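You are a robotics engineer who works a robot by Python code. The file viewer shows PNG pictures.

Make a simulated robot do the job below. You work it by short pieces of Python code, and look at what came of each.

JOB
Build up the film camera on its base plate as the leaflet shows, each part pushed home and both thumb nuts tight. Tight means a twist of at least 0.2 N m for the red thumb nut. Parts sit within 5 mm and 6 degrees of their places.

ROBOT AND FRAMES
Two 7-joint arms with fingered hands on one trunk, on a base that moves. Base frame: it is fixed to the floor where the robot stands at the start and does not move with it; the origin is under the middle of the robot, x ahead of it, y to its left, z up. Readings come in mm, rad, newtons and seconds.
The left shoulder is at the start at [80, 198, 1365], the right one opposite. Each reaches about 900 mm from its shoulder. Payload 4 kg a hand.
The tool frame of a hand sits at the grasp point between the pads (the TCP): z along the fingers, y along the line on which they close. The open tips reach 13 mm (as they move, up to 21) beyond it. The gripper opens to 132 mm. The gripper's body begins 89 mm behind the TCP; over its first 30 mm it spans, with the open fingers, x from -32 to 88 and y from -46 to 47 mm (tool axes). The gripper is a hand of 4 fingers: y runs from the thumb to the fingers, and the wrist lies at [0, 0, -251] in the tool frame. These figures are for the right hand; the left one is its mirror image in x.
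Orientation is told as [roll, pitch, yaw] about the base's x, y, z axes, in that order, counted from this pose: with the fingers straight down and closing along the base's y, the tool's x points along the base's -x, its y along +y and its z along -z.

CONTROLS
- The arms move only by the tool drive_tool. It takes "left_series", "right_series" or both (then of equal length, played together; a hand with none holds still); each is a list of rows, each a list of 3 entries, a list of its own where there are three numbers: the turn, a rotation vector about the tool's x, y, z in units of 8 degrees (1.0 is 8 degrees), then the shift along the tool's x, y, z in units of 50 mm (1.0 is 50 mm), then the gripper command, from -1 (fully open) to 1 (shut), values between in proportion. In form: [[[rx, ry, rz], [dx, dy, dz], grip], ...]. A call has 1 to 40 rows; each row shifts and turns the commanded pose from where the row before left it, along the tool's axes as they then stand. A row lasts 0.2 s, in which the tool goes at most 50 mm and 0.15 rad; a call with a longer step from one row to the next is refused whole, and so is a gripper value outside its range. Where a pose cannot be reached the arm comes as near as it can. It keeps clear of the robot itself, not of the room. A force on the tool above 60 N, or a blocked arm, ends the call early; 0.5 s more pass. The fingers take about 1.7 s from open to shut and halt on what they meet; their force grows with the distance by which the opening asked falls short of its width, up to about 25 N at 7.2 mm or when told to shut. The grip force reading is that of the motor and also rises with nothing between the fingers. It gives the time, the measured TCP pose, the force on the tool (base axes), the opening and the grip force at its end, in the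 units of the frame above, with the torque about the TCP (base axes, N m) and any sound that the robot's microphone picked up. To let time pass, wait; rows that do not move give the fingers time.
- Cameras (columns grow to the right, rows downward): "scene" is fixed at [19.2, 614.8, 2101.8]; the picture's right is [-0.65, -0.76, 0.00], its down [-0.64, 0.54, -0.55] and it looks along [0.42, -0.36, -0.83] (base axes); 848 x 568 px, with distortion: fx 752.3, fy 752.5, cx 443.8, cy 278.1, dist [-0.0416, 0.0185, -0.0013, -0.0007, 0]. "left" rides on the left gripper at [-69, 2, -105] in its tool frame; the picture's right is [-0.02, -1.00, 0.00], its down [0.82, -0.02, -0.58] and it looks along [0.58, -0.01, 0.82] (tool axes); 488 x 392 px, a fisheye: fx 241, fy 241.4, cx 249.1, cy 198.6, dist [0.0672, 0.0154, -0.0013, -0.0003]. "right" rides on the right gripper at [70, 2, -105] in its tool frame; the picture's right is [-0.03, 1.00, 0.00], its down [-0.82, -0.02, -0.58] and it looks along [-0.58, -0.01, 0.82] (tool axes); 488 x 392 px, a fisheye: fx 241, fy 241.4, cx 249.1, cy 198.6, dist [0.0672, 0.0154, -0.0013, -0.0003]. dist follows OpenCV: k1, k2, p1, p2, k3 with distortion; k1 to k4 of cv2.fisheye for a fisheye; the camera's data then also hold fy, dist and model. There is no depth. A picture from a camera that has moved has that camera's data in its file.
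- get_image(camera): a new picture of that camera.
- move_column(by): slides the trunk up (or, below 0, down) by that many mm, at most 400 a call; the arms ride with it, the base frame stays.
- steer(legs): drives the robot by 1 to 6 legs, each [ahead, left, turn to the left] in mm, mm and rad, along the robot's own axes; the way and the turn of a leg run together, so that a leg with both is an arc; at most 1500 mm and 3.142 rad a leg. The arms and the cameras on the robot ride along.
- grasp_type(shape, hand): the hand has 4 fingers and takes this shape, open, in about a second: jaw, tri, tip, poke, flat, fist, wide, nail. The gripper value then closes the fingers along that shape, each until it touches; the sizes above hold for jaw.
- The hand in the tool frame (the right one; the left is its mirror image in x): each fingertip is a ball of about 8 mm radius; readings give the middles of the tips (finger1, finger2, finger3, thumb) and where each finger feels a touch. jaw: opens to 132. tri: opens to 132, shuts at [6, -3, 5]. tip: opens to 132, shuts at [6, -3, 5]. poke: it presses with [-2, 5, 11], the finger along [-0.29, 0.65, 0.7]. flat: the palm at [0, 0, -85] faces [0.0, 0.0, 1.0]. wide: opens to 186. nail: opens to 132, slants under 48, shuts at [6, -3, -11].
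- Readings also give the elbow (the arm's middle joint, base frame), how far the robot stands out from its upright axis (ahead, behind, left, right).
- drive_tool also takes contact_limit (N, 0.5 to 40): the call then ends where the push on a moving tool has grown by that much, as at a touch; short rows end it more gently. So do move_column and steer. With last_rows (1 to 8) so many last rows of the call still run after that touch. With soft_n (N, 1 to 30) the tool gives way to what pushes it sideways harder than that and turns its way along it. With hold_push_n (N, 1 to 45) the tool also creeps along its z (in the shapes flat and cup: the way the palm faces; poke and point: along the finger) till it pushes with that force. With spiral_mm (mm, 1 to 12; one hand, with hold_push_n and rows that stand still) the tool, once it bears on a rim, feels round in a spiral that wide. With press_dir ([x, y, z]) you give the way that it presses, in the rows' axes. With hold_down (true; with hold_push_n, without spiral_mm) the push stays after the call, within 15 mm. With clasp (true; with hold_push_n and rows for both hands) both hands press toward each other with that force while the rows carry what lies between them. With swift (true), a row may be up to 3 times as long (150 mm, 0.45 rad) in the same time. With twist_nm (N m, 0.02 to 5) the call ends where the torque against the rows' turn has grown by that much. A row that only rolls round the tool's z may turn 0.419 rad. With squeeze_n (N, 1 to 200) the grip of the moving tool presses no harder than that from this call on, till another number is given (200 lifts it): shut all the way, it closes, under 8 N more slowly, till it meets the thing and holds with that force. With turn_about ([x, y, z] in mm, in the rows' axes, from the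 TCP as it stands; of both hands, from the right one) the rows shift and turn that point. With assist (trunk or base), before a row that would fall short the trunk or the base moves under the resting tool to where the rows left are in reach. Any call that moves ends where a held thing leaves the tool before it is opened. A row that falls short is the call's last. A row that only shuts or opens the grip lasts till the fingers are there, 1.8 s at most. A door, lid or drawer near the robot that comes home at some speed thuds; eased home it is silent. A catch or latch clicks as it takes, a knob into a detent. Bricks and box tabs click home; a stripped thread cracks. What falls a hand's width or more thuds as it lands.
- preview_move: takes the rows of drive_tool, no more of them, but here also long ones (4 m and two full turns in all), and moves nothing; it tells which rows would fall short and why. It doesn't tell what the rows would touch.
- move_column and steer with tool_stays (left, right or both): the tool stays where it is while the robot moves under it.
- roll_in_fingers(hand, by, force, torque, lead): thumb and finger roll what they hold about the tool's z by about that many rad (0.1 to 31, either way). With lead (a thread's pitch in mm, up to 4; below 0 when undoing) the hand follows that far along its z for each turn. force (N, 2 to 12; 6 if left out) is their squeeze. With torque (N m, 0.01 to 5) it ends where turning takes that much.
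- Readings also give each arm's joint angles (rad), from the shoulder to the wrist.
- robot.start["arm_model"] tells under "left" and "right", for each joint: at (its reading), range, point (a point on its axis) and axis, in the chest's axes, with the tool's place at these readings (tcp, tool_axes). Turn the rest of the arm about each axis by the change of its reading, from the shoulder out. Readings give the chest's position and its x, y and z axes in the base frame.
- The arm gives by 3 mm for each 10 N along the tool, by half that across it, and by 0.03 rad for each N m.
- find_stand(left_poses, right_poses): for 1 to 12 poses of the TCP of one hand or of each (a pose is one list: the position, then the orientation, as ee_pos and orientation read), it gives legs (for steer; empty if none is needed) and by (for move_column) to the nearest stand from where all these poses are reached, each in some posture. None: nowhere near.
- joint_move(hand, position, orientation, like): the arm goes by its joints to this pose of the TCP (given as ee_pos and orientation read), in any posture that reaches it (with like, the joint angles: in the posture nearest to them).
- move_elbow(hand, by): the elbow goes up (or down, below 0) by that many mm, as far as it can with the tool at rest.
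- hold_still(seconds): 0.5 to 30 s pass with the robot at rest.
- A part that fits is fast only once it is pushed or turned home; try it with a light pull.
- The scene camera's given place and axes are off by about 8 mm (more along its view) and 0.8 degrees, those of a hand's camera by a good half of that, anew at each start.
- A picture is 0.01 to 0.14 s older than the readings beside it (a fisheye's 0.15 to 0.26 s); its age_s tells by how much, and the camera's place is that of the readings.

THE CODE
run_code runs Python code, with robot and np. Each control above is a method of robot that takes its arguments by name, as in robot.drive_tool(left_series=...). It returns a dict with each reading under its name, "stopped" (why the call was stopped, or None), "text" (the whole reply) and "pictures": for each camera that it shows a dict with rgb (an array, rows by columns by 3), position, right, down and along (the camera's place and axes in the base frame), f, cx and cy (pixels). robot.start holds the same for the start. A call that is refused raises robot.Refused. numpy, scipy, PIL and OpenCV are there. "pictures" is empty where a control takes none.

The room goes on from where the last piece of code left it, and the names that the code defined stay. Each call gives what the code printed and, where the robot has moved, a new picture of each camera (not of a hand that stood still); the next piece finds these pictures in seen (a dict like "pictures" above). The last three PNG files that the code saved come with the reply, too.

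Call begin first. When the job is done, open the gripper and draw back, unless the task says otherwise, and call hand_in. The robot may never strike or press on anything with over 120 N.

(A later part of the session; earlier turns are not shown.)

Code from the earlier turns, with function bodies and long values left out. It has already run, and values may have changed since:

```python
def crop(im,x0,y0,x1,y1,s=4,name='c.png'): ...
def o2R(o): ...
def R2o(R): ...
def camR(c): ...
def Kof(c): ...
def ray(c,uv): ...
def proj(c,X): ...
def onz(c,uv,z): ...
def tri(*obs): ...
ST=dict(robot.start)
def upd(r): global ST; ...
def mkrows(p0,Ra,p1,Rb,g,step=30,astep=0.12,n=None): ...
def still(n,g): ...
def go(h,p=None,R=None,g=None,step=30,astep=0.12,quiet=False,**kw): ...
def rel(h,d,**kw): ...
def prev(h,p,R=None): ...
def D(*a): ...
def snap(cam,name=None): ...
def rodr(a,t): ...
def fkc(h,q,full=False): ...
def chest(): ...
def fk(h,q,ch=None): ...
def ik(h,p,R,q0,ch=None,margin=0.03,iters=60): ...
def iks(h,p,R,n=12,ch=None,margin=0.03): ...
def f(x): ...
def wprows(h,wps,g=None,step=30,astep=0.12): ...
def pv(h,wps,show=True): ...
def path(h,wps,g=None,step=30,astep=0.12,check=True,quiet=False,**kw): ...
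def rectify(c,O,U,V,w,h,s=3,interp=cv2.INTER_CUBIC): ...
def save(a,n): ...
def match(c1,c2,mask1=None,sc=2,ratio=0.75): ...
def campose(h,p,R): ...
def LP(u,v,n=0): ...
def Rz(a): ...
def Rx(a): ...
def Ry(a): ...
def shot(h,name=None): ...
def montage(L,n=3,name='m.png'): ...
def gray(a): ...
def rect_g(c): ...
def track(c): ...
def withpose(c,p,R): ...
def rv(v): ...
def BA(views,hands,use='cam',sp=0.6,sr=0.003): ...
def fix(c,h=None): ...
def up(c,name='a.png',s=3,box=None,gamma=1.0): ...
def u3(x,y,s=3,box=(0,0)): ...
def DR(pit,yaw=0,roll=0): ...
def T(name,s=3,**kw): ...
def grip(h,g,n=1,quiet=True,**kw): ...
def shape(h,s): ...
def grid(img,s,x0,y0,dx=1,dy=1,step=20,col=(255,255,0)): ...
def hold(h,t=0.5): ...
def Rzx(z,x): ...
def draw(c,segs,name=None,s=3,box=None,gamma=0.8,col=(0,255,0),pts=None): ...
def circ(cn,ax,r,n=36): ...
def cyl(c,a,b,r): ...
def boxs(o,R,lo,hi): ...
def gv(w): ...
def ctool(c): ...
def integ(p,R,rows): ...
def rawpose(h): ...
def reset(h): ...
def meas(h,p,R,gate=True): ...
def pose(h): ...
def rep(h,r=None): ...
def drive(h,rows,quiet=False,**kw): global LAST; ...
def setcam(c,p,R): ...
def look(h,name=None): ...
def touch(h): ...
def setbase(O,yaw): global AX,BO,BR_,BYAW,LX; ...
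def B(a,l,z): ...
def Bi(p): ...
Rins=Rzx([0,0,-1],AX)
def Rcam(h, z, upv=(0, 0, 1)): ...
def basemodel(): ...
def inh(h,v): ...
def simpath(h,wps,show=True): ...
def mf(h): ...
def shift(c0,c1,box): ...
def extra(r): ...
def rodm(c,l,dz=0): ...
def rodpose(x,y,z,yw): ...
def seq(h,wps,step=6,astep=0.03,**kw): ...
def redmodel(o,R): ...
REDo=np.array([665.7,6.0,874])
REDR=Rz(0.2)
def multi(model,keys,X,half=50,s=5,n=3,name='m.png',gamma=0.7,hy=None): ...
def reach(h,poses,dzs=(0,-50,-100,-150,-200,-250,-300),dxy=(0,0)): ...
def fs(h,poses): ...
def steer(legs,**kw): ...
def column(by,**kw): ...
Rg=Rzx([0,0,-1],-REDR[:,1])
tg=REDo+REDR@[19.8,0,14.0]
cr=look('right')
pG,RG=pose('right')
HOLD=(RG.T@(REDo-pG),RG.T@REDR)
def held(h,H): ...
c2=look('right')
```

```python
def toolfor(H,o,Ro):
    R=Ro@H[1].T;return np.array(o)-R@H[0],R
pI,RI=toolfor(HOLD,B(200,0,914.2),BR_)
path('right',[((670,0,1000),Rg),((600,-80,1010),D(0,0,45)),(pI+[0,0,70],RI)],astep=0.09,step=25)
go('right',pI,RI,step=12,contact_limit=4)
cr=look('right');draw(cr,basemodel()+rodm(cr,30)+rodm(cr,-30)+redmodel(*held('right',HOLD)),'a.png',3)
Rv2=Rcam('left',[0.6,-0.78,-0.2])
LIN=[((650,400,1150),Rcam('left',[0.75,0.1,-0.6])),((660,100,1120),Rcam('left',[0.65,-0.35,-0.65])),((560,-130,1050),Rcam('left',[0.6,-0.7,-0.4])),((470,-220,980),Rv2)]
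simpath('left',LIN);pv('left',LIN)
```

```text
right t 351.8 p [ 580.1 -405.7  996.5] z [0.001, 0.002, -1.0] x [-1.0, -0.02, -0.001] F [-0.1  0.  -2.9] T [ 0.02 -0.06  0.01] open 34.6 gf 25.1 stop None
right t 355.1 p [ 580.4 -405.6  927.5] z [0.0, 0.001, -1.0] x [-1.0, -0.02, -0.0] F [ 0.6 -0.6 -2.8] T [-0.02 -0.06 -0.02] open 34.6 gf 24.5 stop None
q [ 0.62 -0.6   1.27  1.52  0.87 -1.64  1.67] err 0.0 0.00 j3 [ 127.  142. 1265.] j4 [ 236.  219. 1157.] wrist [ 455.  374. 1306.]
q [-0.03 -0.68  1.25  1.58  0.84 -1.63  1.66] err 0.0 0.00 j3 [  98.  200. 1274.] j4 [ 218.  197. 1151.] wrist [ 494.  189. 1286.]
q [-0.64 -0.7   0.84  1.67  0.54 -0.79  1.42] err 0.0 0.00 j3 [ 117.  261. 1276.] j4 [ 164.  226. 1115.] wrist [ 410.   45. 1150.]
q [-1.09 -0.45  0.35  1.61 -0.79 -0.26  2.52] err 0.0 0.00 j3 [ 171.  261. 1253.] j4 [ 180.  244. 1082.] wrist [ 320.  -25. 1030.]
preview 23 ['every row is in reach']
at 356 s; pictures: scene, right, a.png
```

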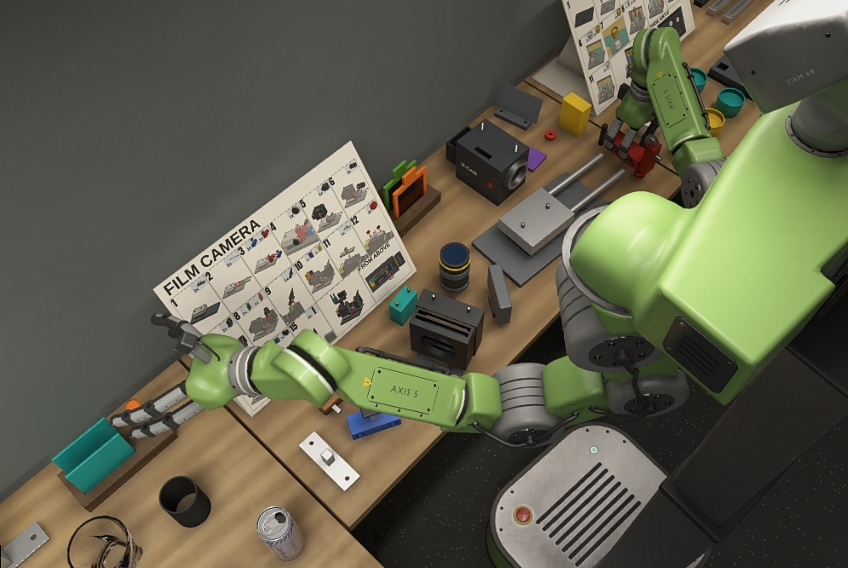

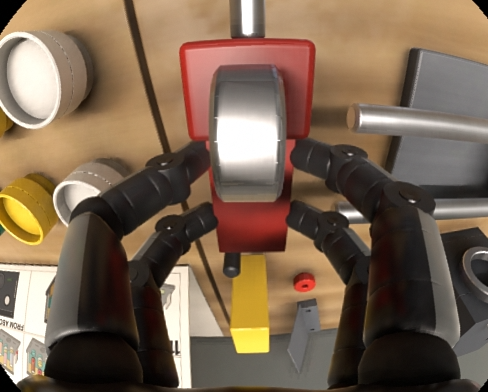

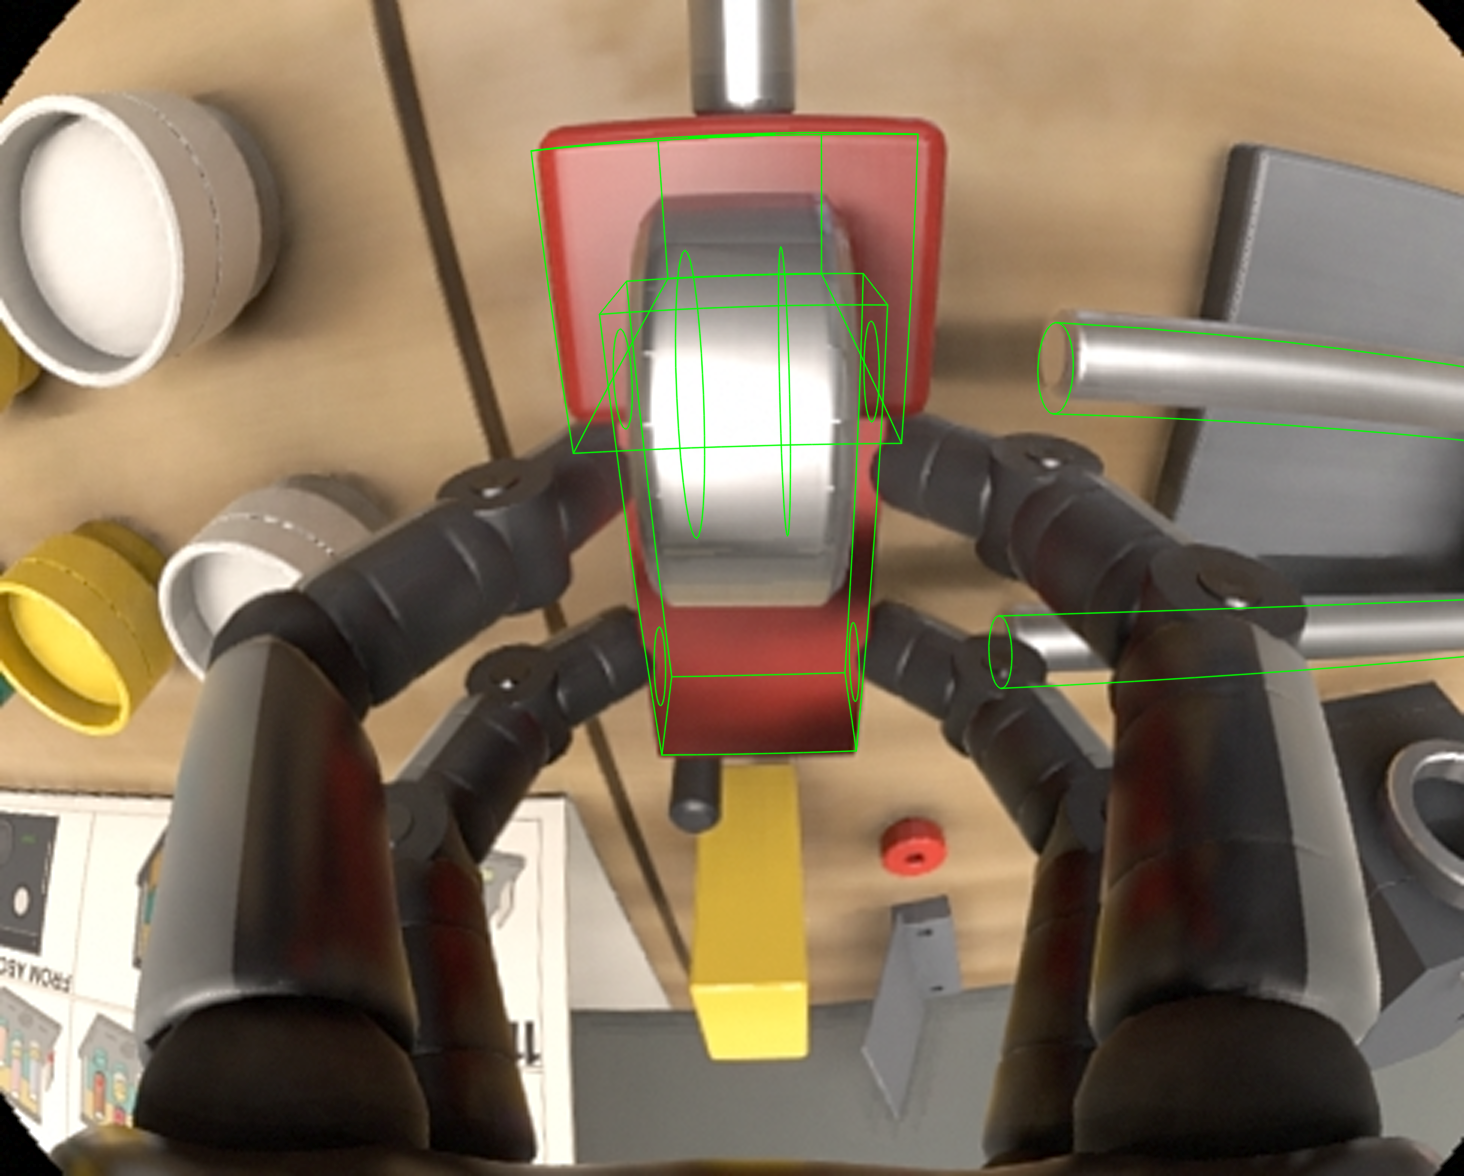

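```python
print(ST['left_joint angles'])
LIN=[((660,520,1150),Rcam('left',[0.6,0.35,-0.7])),((690,220,1100),Rcam('left',[0.4,0,-0.9])),((660,-90,1070),Rcam('left',[0.45,-0.5,-0.75])),((560,-180,1030),Rcam('left',[0.5,-0.75,-0.45])),((500,-240,985),Rcam('left',[0.5,-0.83,-0.25]))]
simpath('left',LIN);pv('left',LIN);print(ST['right_elbow'])
```

```text
[0.908, -0.408, 1.115, 1.475, 0.539, -1.164, 1.696]
q [ 0.66 -0.29  1.28  1.2   0.61 -1.69  1.98] err 0.0 0.00 j3 [ 167.  168. 1243.] j4 [ 294.  266. 1181.] wrist [ 507.  431. 1328.]
q [ 0.06 -0.36  1.45  1.04  0.75 -2.11  2.24] err 0.0 0.00 j3 [ 145.  193. 1247.] j4 [ 310.  203. 1200.] wrist [ 588.  220. 1330.]
q [-0.44 -0.35  1.16  1.21  0.74 -1.6   1.68] err 0.0 0.00 j3 [ 153.  221. 1246.] j4 [ 285.  159. 1156.] wrist [ 548.   35. 1257.]
q [-0.69 -0.57  0.87  1.48  0.62 -0.85  1.36] err 0.0 0.00 j3 [ 134.  255. 1263.] j4 [ 199.  201. 1113.] wrist [ 435.    7. 1142.]
q [-0.93 -0.49  0.64  1.38  0.48 -0.27  1.21] err 0.0 0.00 j3 [ 157.  261. 1256.] j4 [ 193.  212. 1095.] wrist [ 374.  -32. 1048.]
preview 25 ['every row is in reach']
[309.9, -258.4, 1144.1]
at 356 s; pictures: scene
```

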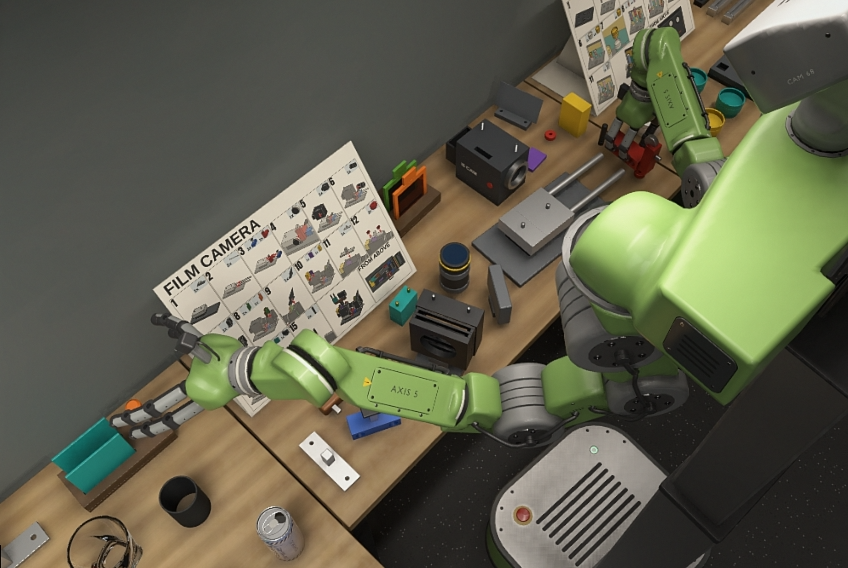

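```python
path('left',LIN,astep=0.1,step=25)
cl=look('left','V2')
draw(cl,rodm(cl,30)+rodm(cl,-30)+redmodel(*held('right',HOLD)),'a.png',8,(160,70,330,210));up(cl,'b.png',8,(160,70,330,210),0.7)
```

```text
left t 365.3 p [ 500.4 -240.3  985.8] z [0.502, -0.827, -0.253] x [-0.128, 0.219, -0.967] F [ 0.1 -0.1 -0.3] T [ 0.01 -0.02  0.04] open 131.9 gf 0.0 stop None
at 366 s; pictures: scene, left, a.png, b.png
```

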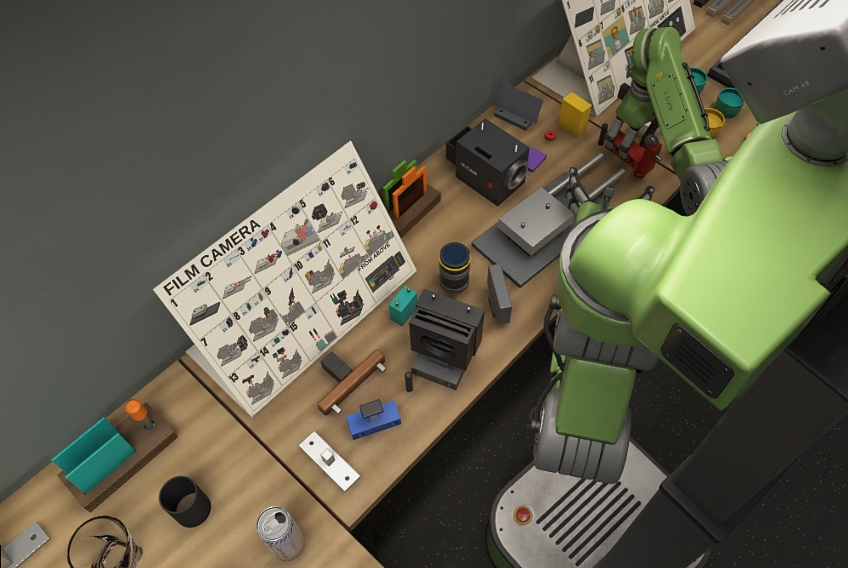

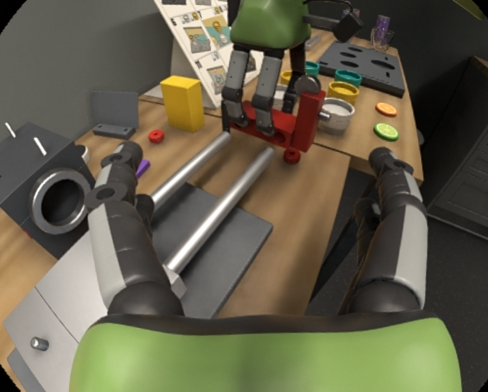

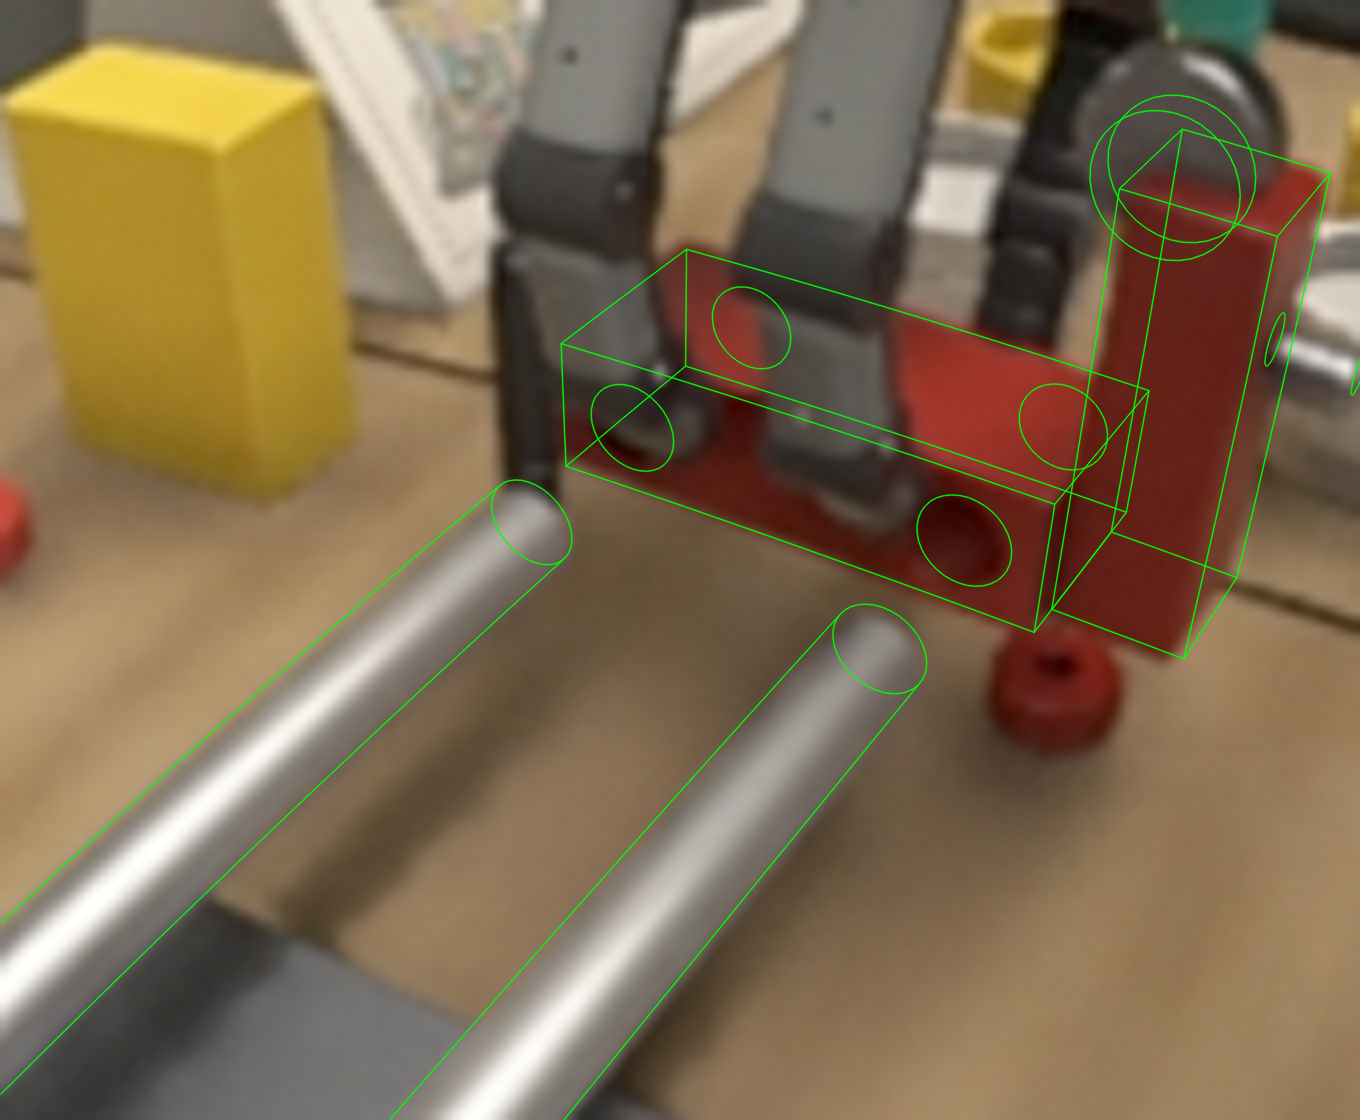

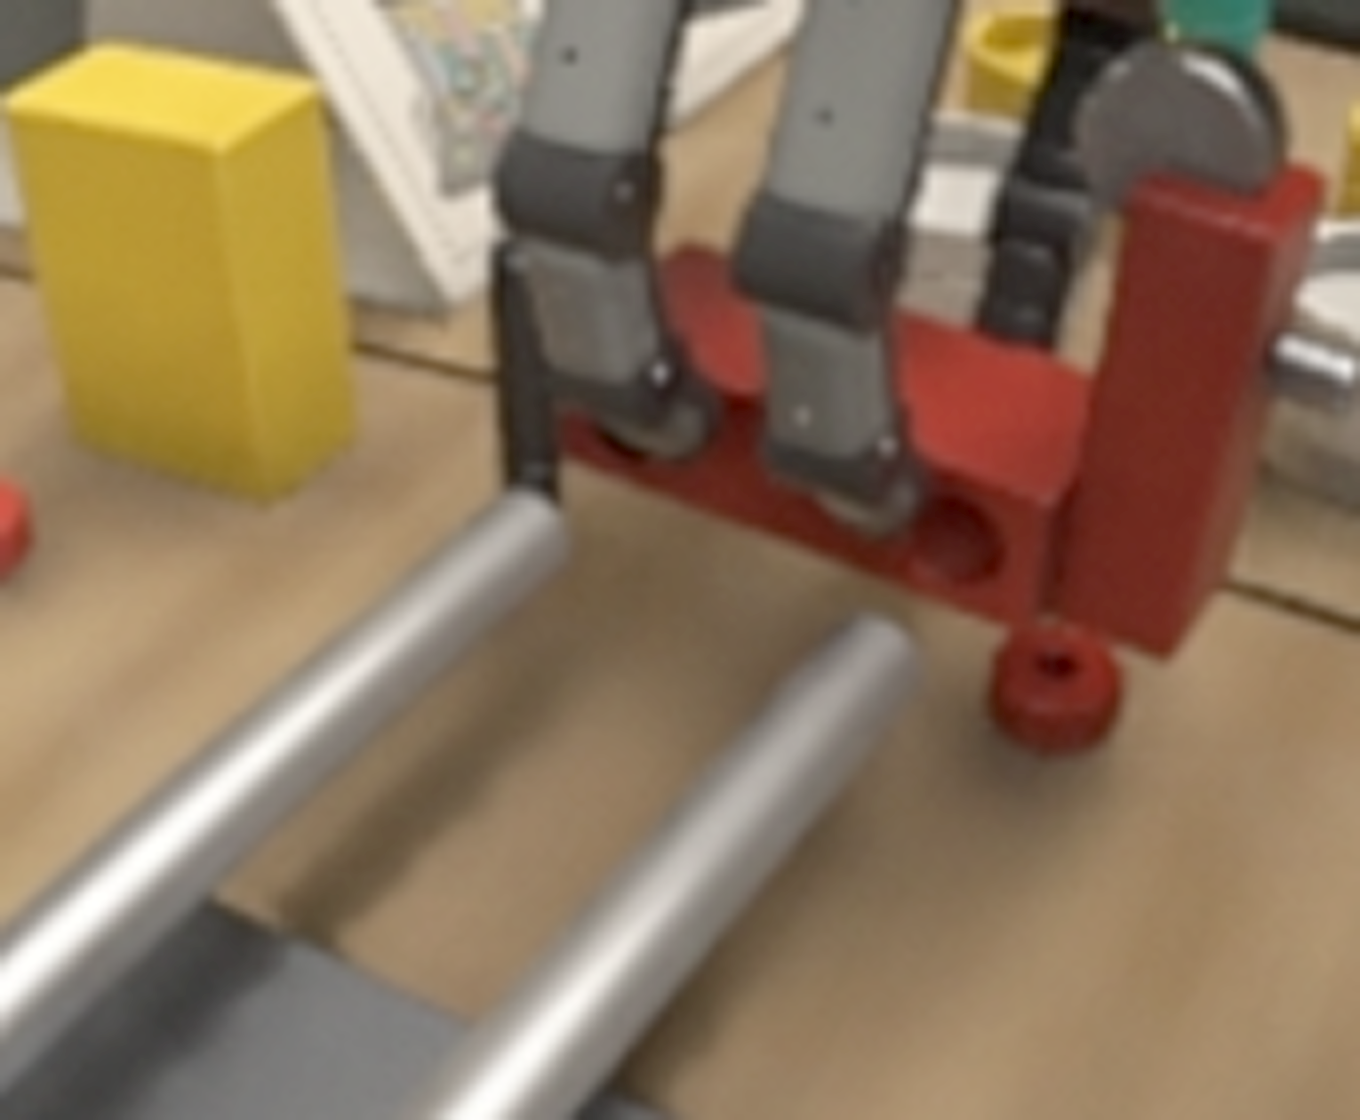

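```python
def adj(H,d=(0,0,0),r=(0,0,0)): return (H[0]+H[1]@np.array(d,float),H[1]@rv(np.radians(r)))
HOLD=adj(HOLD,(0,1.0,0.5),(1.3,0,0))
pI,RI=toolfor(HOLD,B(188,-0.7,913.8),BR_);go('right',pI,RI,step=4,contact_limit=4)
cl=look('left');cr=look('right')
montage([draw(cl,rodm(cl,30)+rodm(cl,-30)+redmodel(*held('right',HOLD)),None,8,(200,90,330,190)),draw(cr,rodm(cr,30)+rodm(cr,-30)+redmodel(*held('right',HOLD)),None,5,(192,90,400,250))],2)
pI,RI=toolfor(HOLD,B(150,-0.7,913.8),BR_);go('right',pI,RI,step=2,contact_limit=6);mf('right');print(Bi(held('right',HOLD)[0]),touch('right'))
cl=look('left');up(cl,'b.png',8,(160,70,330,210),0.7)
```

```text
right t 367.3 p [ 578.1 -393.5  926. ] z [-0.032, 0.003, -0.999] x [-0.999, -0.02, 0.031] F [ 0.3  0.5 -2.7] T [ 0.05 -0.1   0.  ] open 34.6 gf 25.4 stop None
right t 373.1 p [ 577.7 -357.9  926.5] z [-0.021, 0.002, -1.0] x [-1.0, -0.015, 0.021] F [ 0.4 -2.3 -1.6] T [ 0.06 -0.09 -0.01] open 34.6 gf 25.1 stop stopped in row 20 (right hand): the force on the tool changed by as much as was asked; the commanded pose now lies on the row's line, as far along as the tool got
meanF [ 0.15 -2.66 -0.77] T [-0.02 -0.14 -0.02] B [172.6  -0.8 926.5]
[152.36  -0.17 914.15] {'right_touch': [[18.8, 19.5, 4.7], [-18.6, 19.9, 5.0], [-18.6, -21.0, 4.8], [18.0, -20.4, 4.2]]}
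at 374 s; pictures: scene, right, b.png
```

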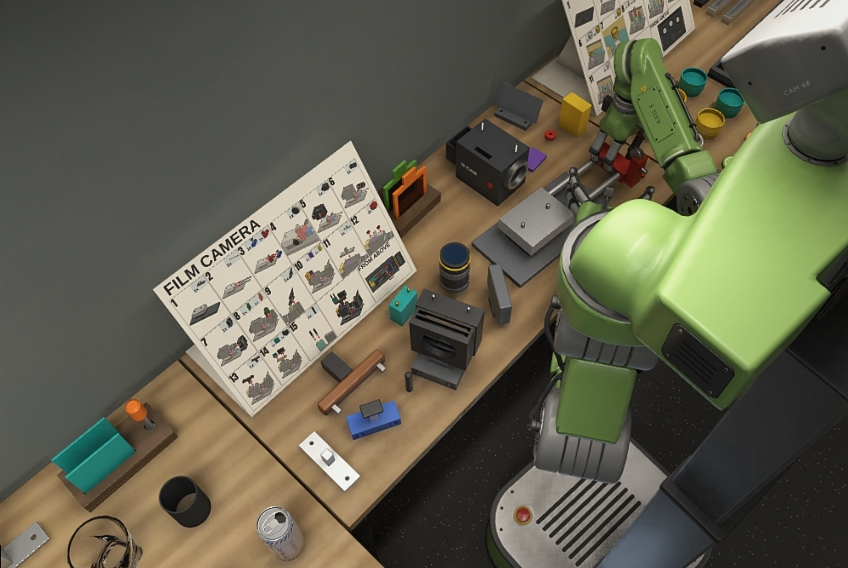

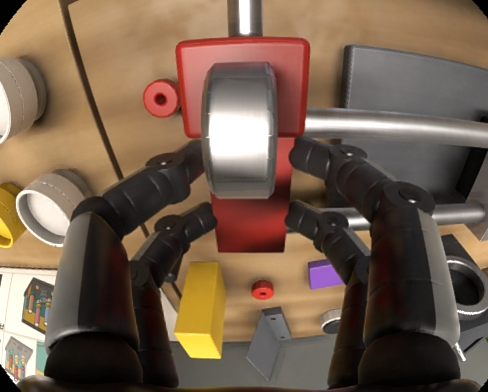

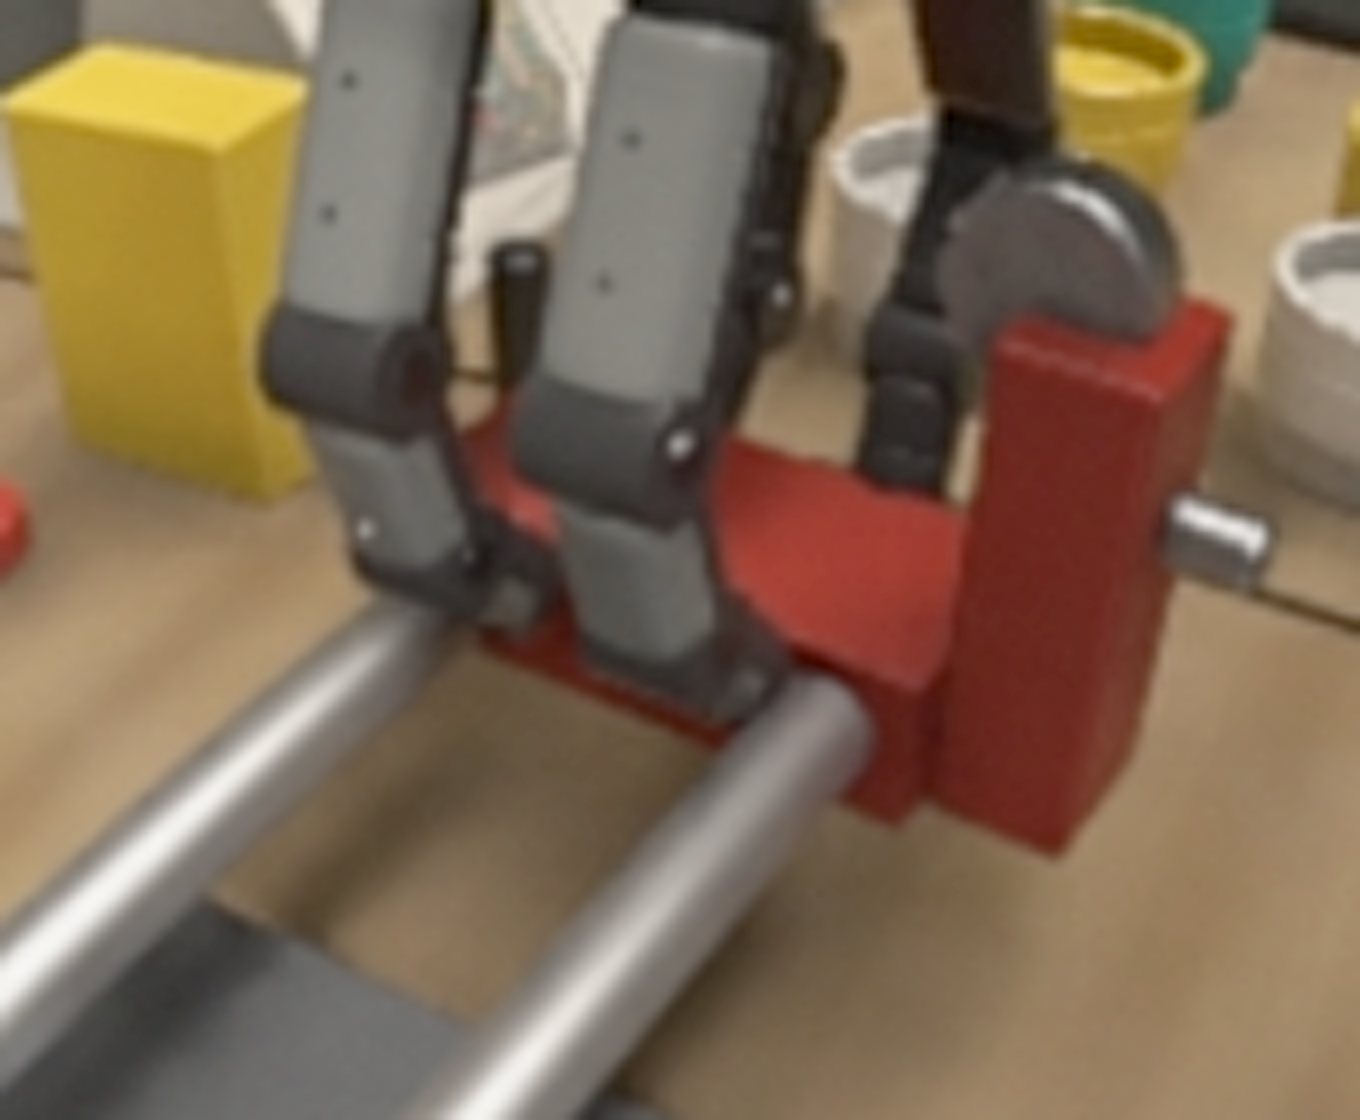

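```python
rel('right',-AX*32+[0,0,0.3],step=3,contact_limit=12);mf('right');print(Bi(held('right',HOLD)[0]),touch('right'))
```

```text
right t 376.8 p [ 578.2 -327.5  927.2] z [-0.023, -0.004, -1.0] x [-1.0, -0.017, 0.023] F [-1.7 -5.8  0. ] T [-0.02 -0.06  0.12] open 33.9 gf 25.4 stop None
meanF [-1.55 -5.34  1.34] T [-0.02 -0.09  0.18] B [142.2   0.3 927.2]
[122.07   0.84 914.72] {'right_touch': [[18.9, 20.7, 5.2], [-20.1, 19.2, 5.6], [-18.9, -21.7, 5.3], [18.5, -21.3, 4.7]]}
at 377 s; pictures: scene, right
```

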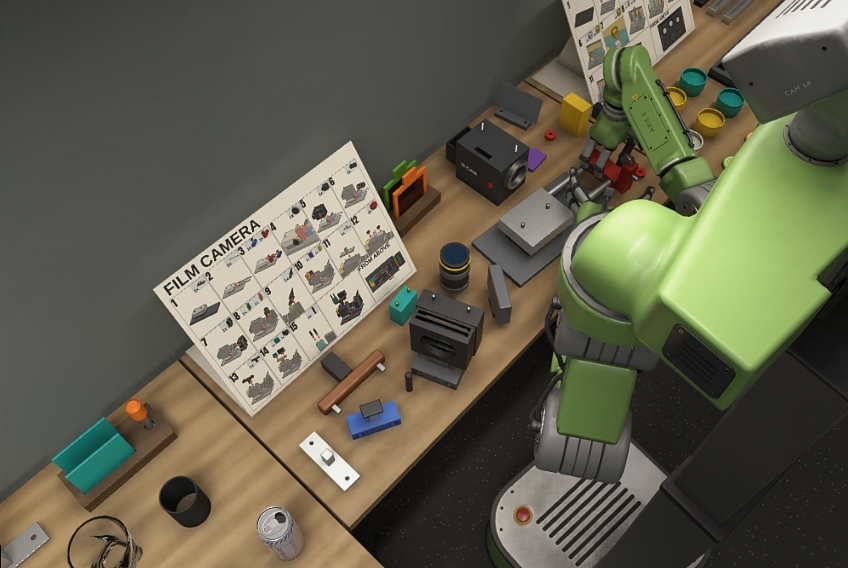

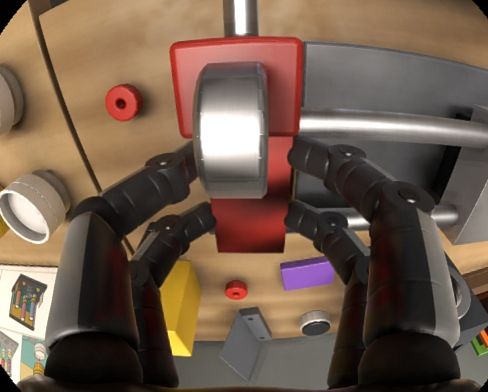

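```python
LV3=((450,-110,1030),Rcam('left',[0.7,-0.62,-0.35]))
path('left',[LV3],astep=0.08,step=20)
rel('right',-AX*70-LX*0.8+[0,0,0.3],step=4,contact_limit=10);mf('right');print(Bi(held('right',HOLD)[0]),touch('right'))
grip('right',gv(56),n=2,quiet=False)
rel('right',[0,0,30],step=6,contact_limit=5)
cl=look('left');up(cl,'b.png',4,(100,50,400,300),0.7)
```

```text
left t 379.5 p [ 449.5 -109.8 1030. ] z [0.701, -0.622, -0.35] x [-0.263, 0.231, -0.937] F [ 0.   0.5 -0.6] T [-0.03 -0.05  0.  ] open 131.9 gf 0.0 stop None
right t 383.5 p [ 575.5 -257.5  927.5] z [-0.02, -0.004, -1.0] x [-1.0, -0.015, 0.02] F [ 1.1 -5.6  0.1] T [-0.01 -0.09  0.04] open 34.2 gf 25.2 stop None
meanF [ 1.35 -5.21  0.68] T [ 0.01 -0.08  0.02] B [ 72.2  -1.1 927.5]
[ 52.04  -0.48 915.02] {'right_touch': [[19.1, 20.7, 5.6], [-20.2, 20.1, 6.4], [-19.2, -20.7, 4.9], [18.4, -20.5, 4.9]]}
right t 386.8 p [ 576.1 -257.2  928.1] z [-0.019, -0.004, -1.0] x [-1.0, -0.015, 0.019] F [ 0.7 -2.2  2.5] T [ 0.05 -0.01 -0.05] open 58.6 gf 0.1 stop None
right t 388.6 p [ 575.  -256.4  957.9] z [-0.02, -0.003, -1.0] x [-1.0, -0.015, 0.02] F [ 0.5 -0.3  0.2] T [0.02 0.   0.01] open 56.7 gf 0.0 stop None
at 389 s; pictures: scene, right, left, b.png
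```

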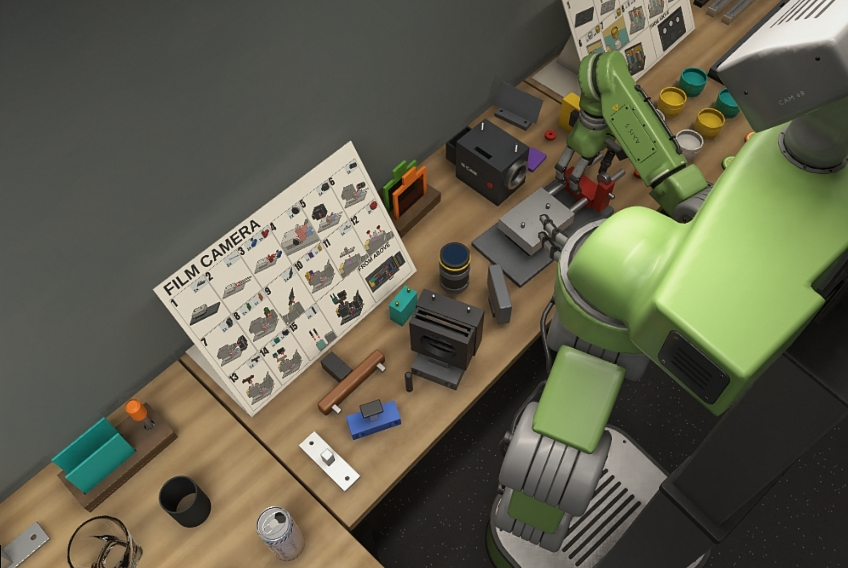

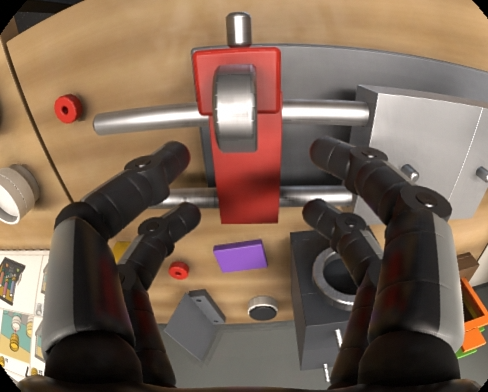

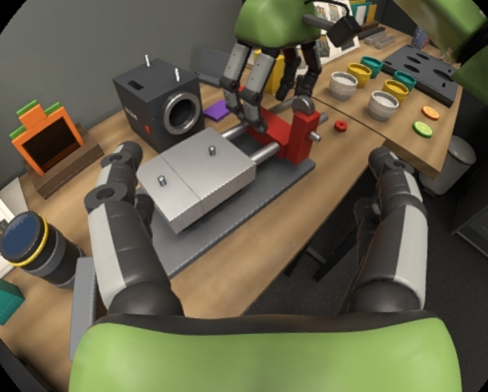

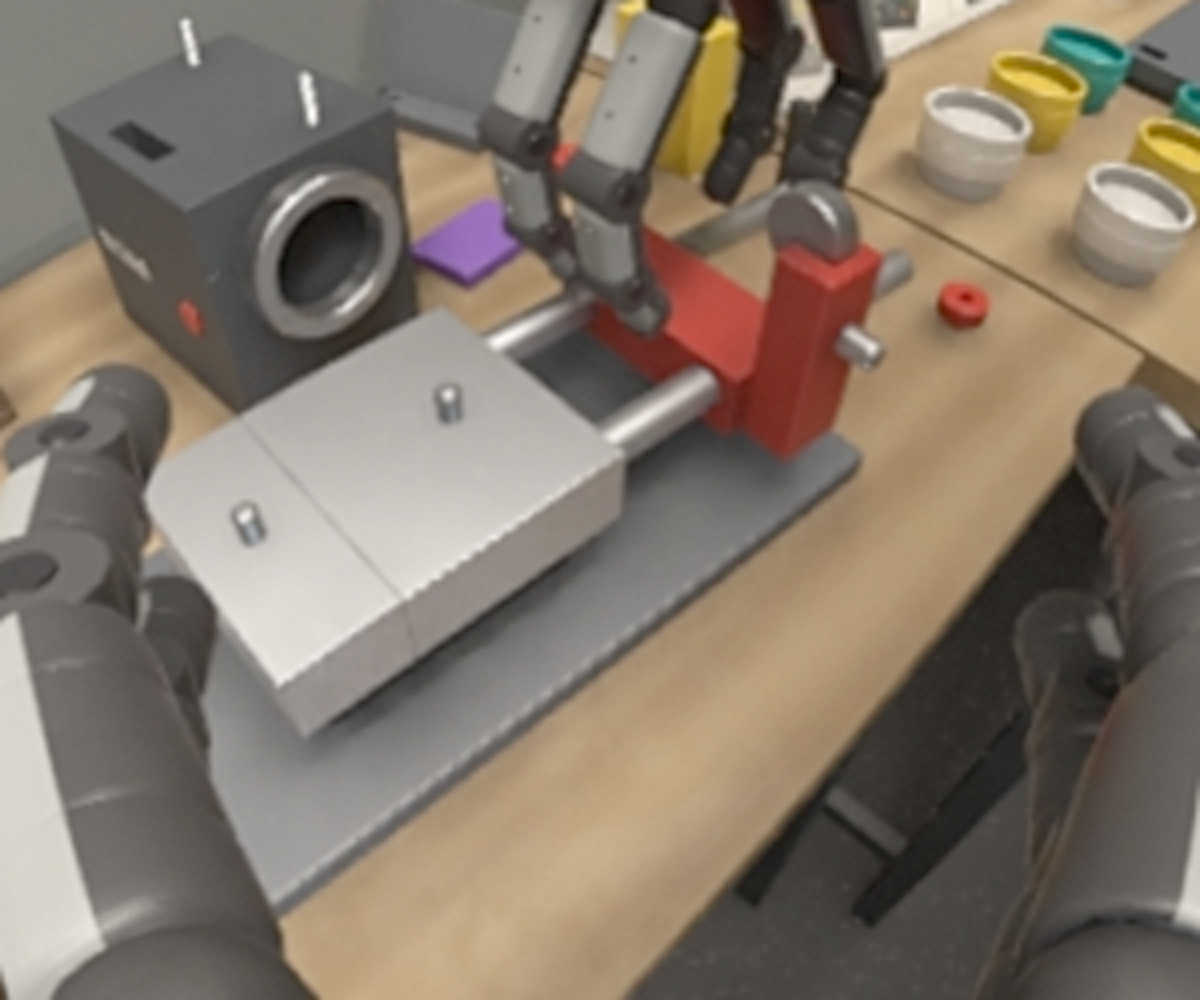

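```python
path('right',[(pose('right')[0]+[0,0,55],None),(B(135,0,1010),Rins)],astep=0.12,step=20)
grip('right',gv(3),n=1)
go('right',B(130,0,923),Rins,step=10,contact_limit=3)
go('right',B(55,0,923),Rins,step=4,contact_limit=9);mf('right');print(touch('right'))
cl=look('left');up(cl,'b.png',4,(100,50,400,300),0.7)
```

```text
right t 393.0 p [ 577.7 -320.1 1009. ] z [0.001, 0.001, -1.0] x [0.019, -1.0, -0.001] F [-0.2  0.   0.8] T [-0.01  0.03  0.01] open 56.1 gf 0.1 stop None
right t 399.1 p [ 577.4 -314.9  923.3] z [0.001, 0.0, -1.0] x [0.017, -1.0, 0.0] F [-0.7 -0.1 -0.3] T [-0.01 -0.03 -0.02] open 2.9 gf 0.0 stop None
right t 403.4 p [ 576.4 -250.1  923.5] z [0.0, -0.003, -1.0] x [0.018, -1.0, 0.003] F [ 0.  -5.9  0.8] T [0.01 0.01 0.03] open 3.2 gf 0.0 stop stopped in row 19 (right hand): the force on the tool changed by as much as was asked; the commanded pose now lies on the row's line, as far along as the tool got
meanF [-0.74 -4.72  0.63] T [ 0.01 -0.01  0.06] B [ 64.9  -0.1 923.5]
{'right_touch': [None, [-24.6, 15.3, 1.7], [-25.2, -14.7, 1.3], None]}
at 404 s; pictures: scene, right, b.png
```

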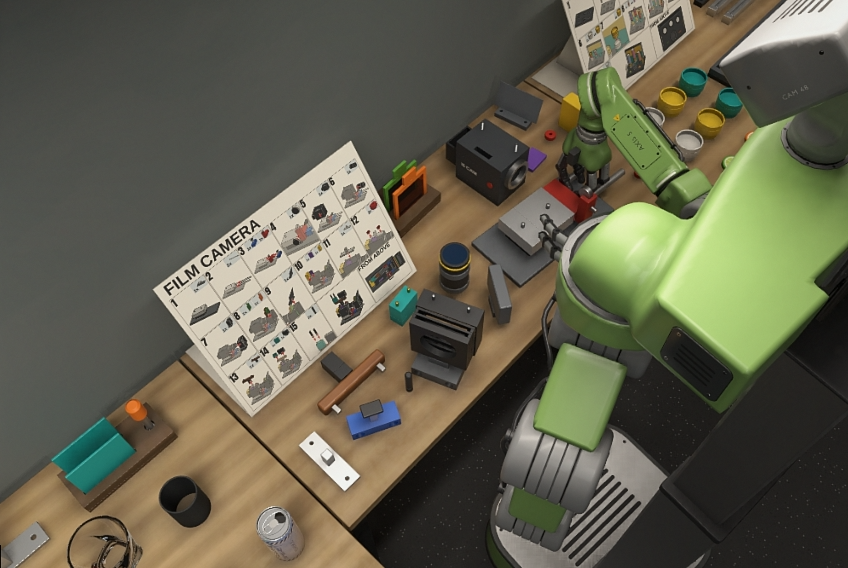

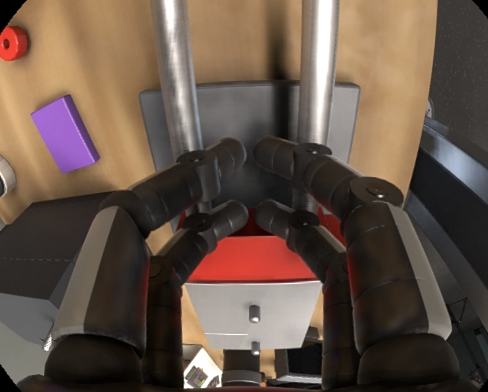

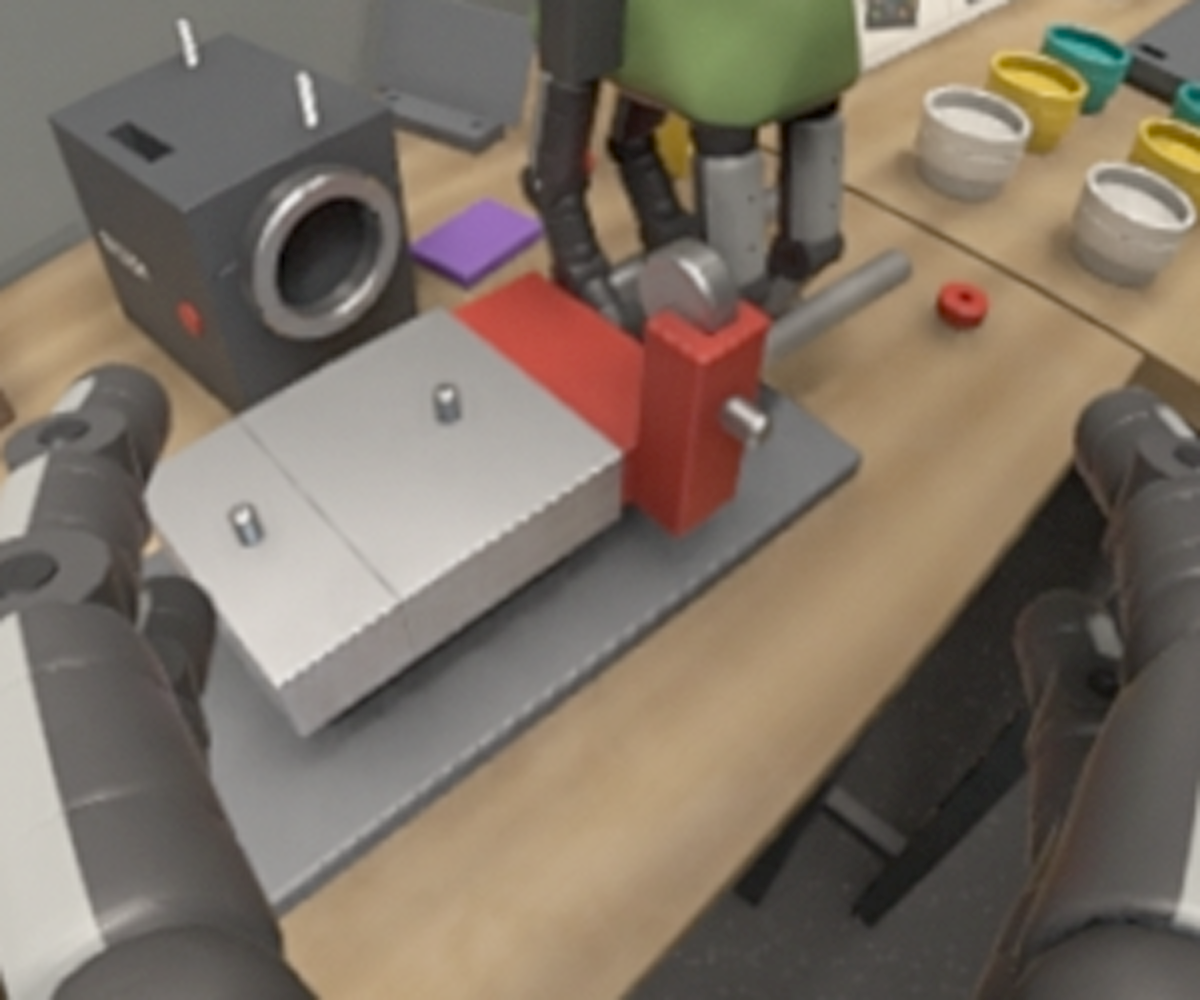

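```python
rel('right',AX*12,step=6,quiet=True);rel('right',[0,0,95],step=20,quiet=True)
RPARK=Rcam('right',[0.7,-0.5,-0.5])
path('right',[((600,-420,1060),DR(-10,-40)),((590,-580,1170),RPARK)],g=-1)
LW_=[((560,-100,1070),Rcam('left',[0.55,-0.55,-0.6])),((660,60,1090),Rcam('left',[0.4,-0.2,-0.9])),((640,290,1060),Rcam('left',[0.2,0.05,-0.98],[1,0,0])),((570,360,1000),D(0,0,0))]
simpath('left',LW_);path('left',LW_,astep=0.1,step=25)
c=look('left','BL1');up(c,'a.png',3,gamma=0.7)
print(ST['left_joint angles'])
```

```text
right t 411.6 p [ 590.7 -581.2 1169.8] z [0.704, -0.503, -0.502] x [0.407, -0.292, 0.865] F [-0.5  0.3  0. ] T [ 0.   -0.03  0.03] open 131.3 gf 0.1 stop None
q [-0.62 -0.94  1.42  1.5   0.5  -1.27  1.76] err 0.0 0.00 j3 [  92.  276. 1268.] j4 [ 180.  213. 1135.] wrist [ 419.   41. 1224.]
q [-0.24 -0.48  1.63  0.99  0.81 -2.08  2.09] err 0.0 0.00 j3 [ 128.  215. 1217.] j4 [ 291.  175. 1182.] wrist [ 560.  110. 1315.]
q [ 0.21 -0.36  1.61  0.83  0.89 -2.38  2.25] err 0.0 0.00 j3 [ 144.  185. 1209.] j4 [ 311.  219. 1190.] wrist [ 590.  277. 1306.]
q [ 0.42 -0.4   1.57  0.75  0.97 -2.49  2.13] err 0.0 0.00 j3 [ 142.  170. 1212.] j4 [ 297.  239. 1180.] wrist [ 570.  360. 1251.]
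left t 417.7 p [569.7 361.3 999.3] z [0.002, -0.003, -1.0] x [-1.0, -0.002, -0.002] F [ 0.2 -0.3  0.3] T [ 0.01  0.01 -0.03] open 131.9 gf 0.1 stop None
[0.424, -0.438, 1.646, 0.686, 0.935, -2.426, 2.08]
at 418 s; pictures: scene, right, left, a.png
```

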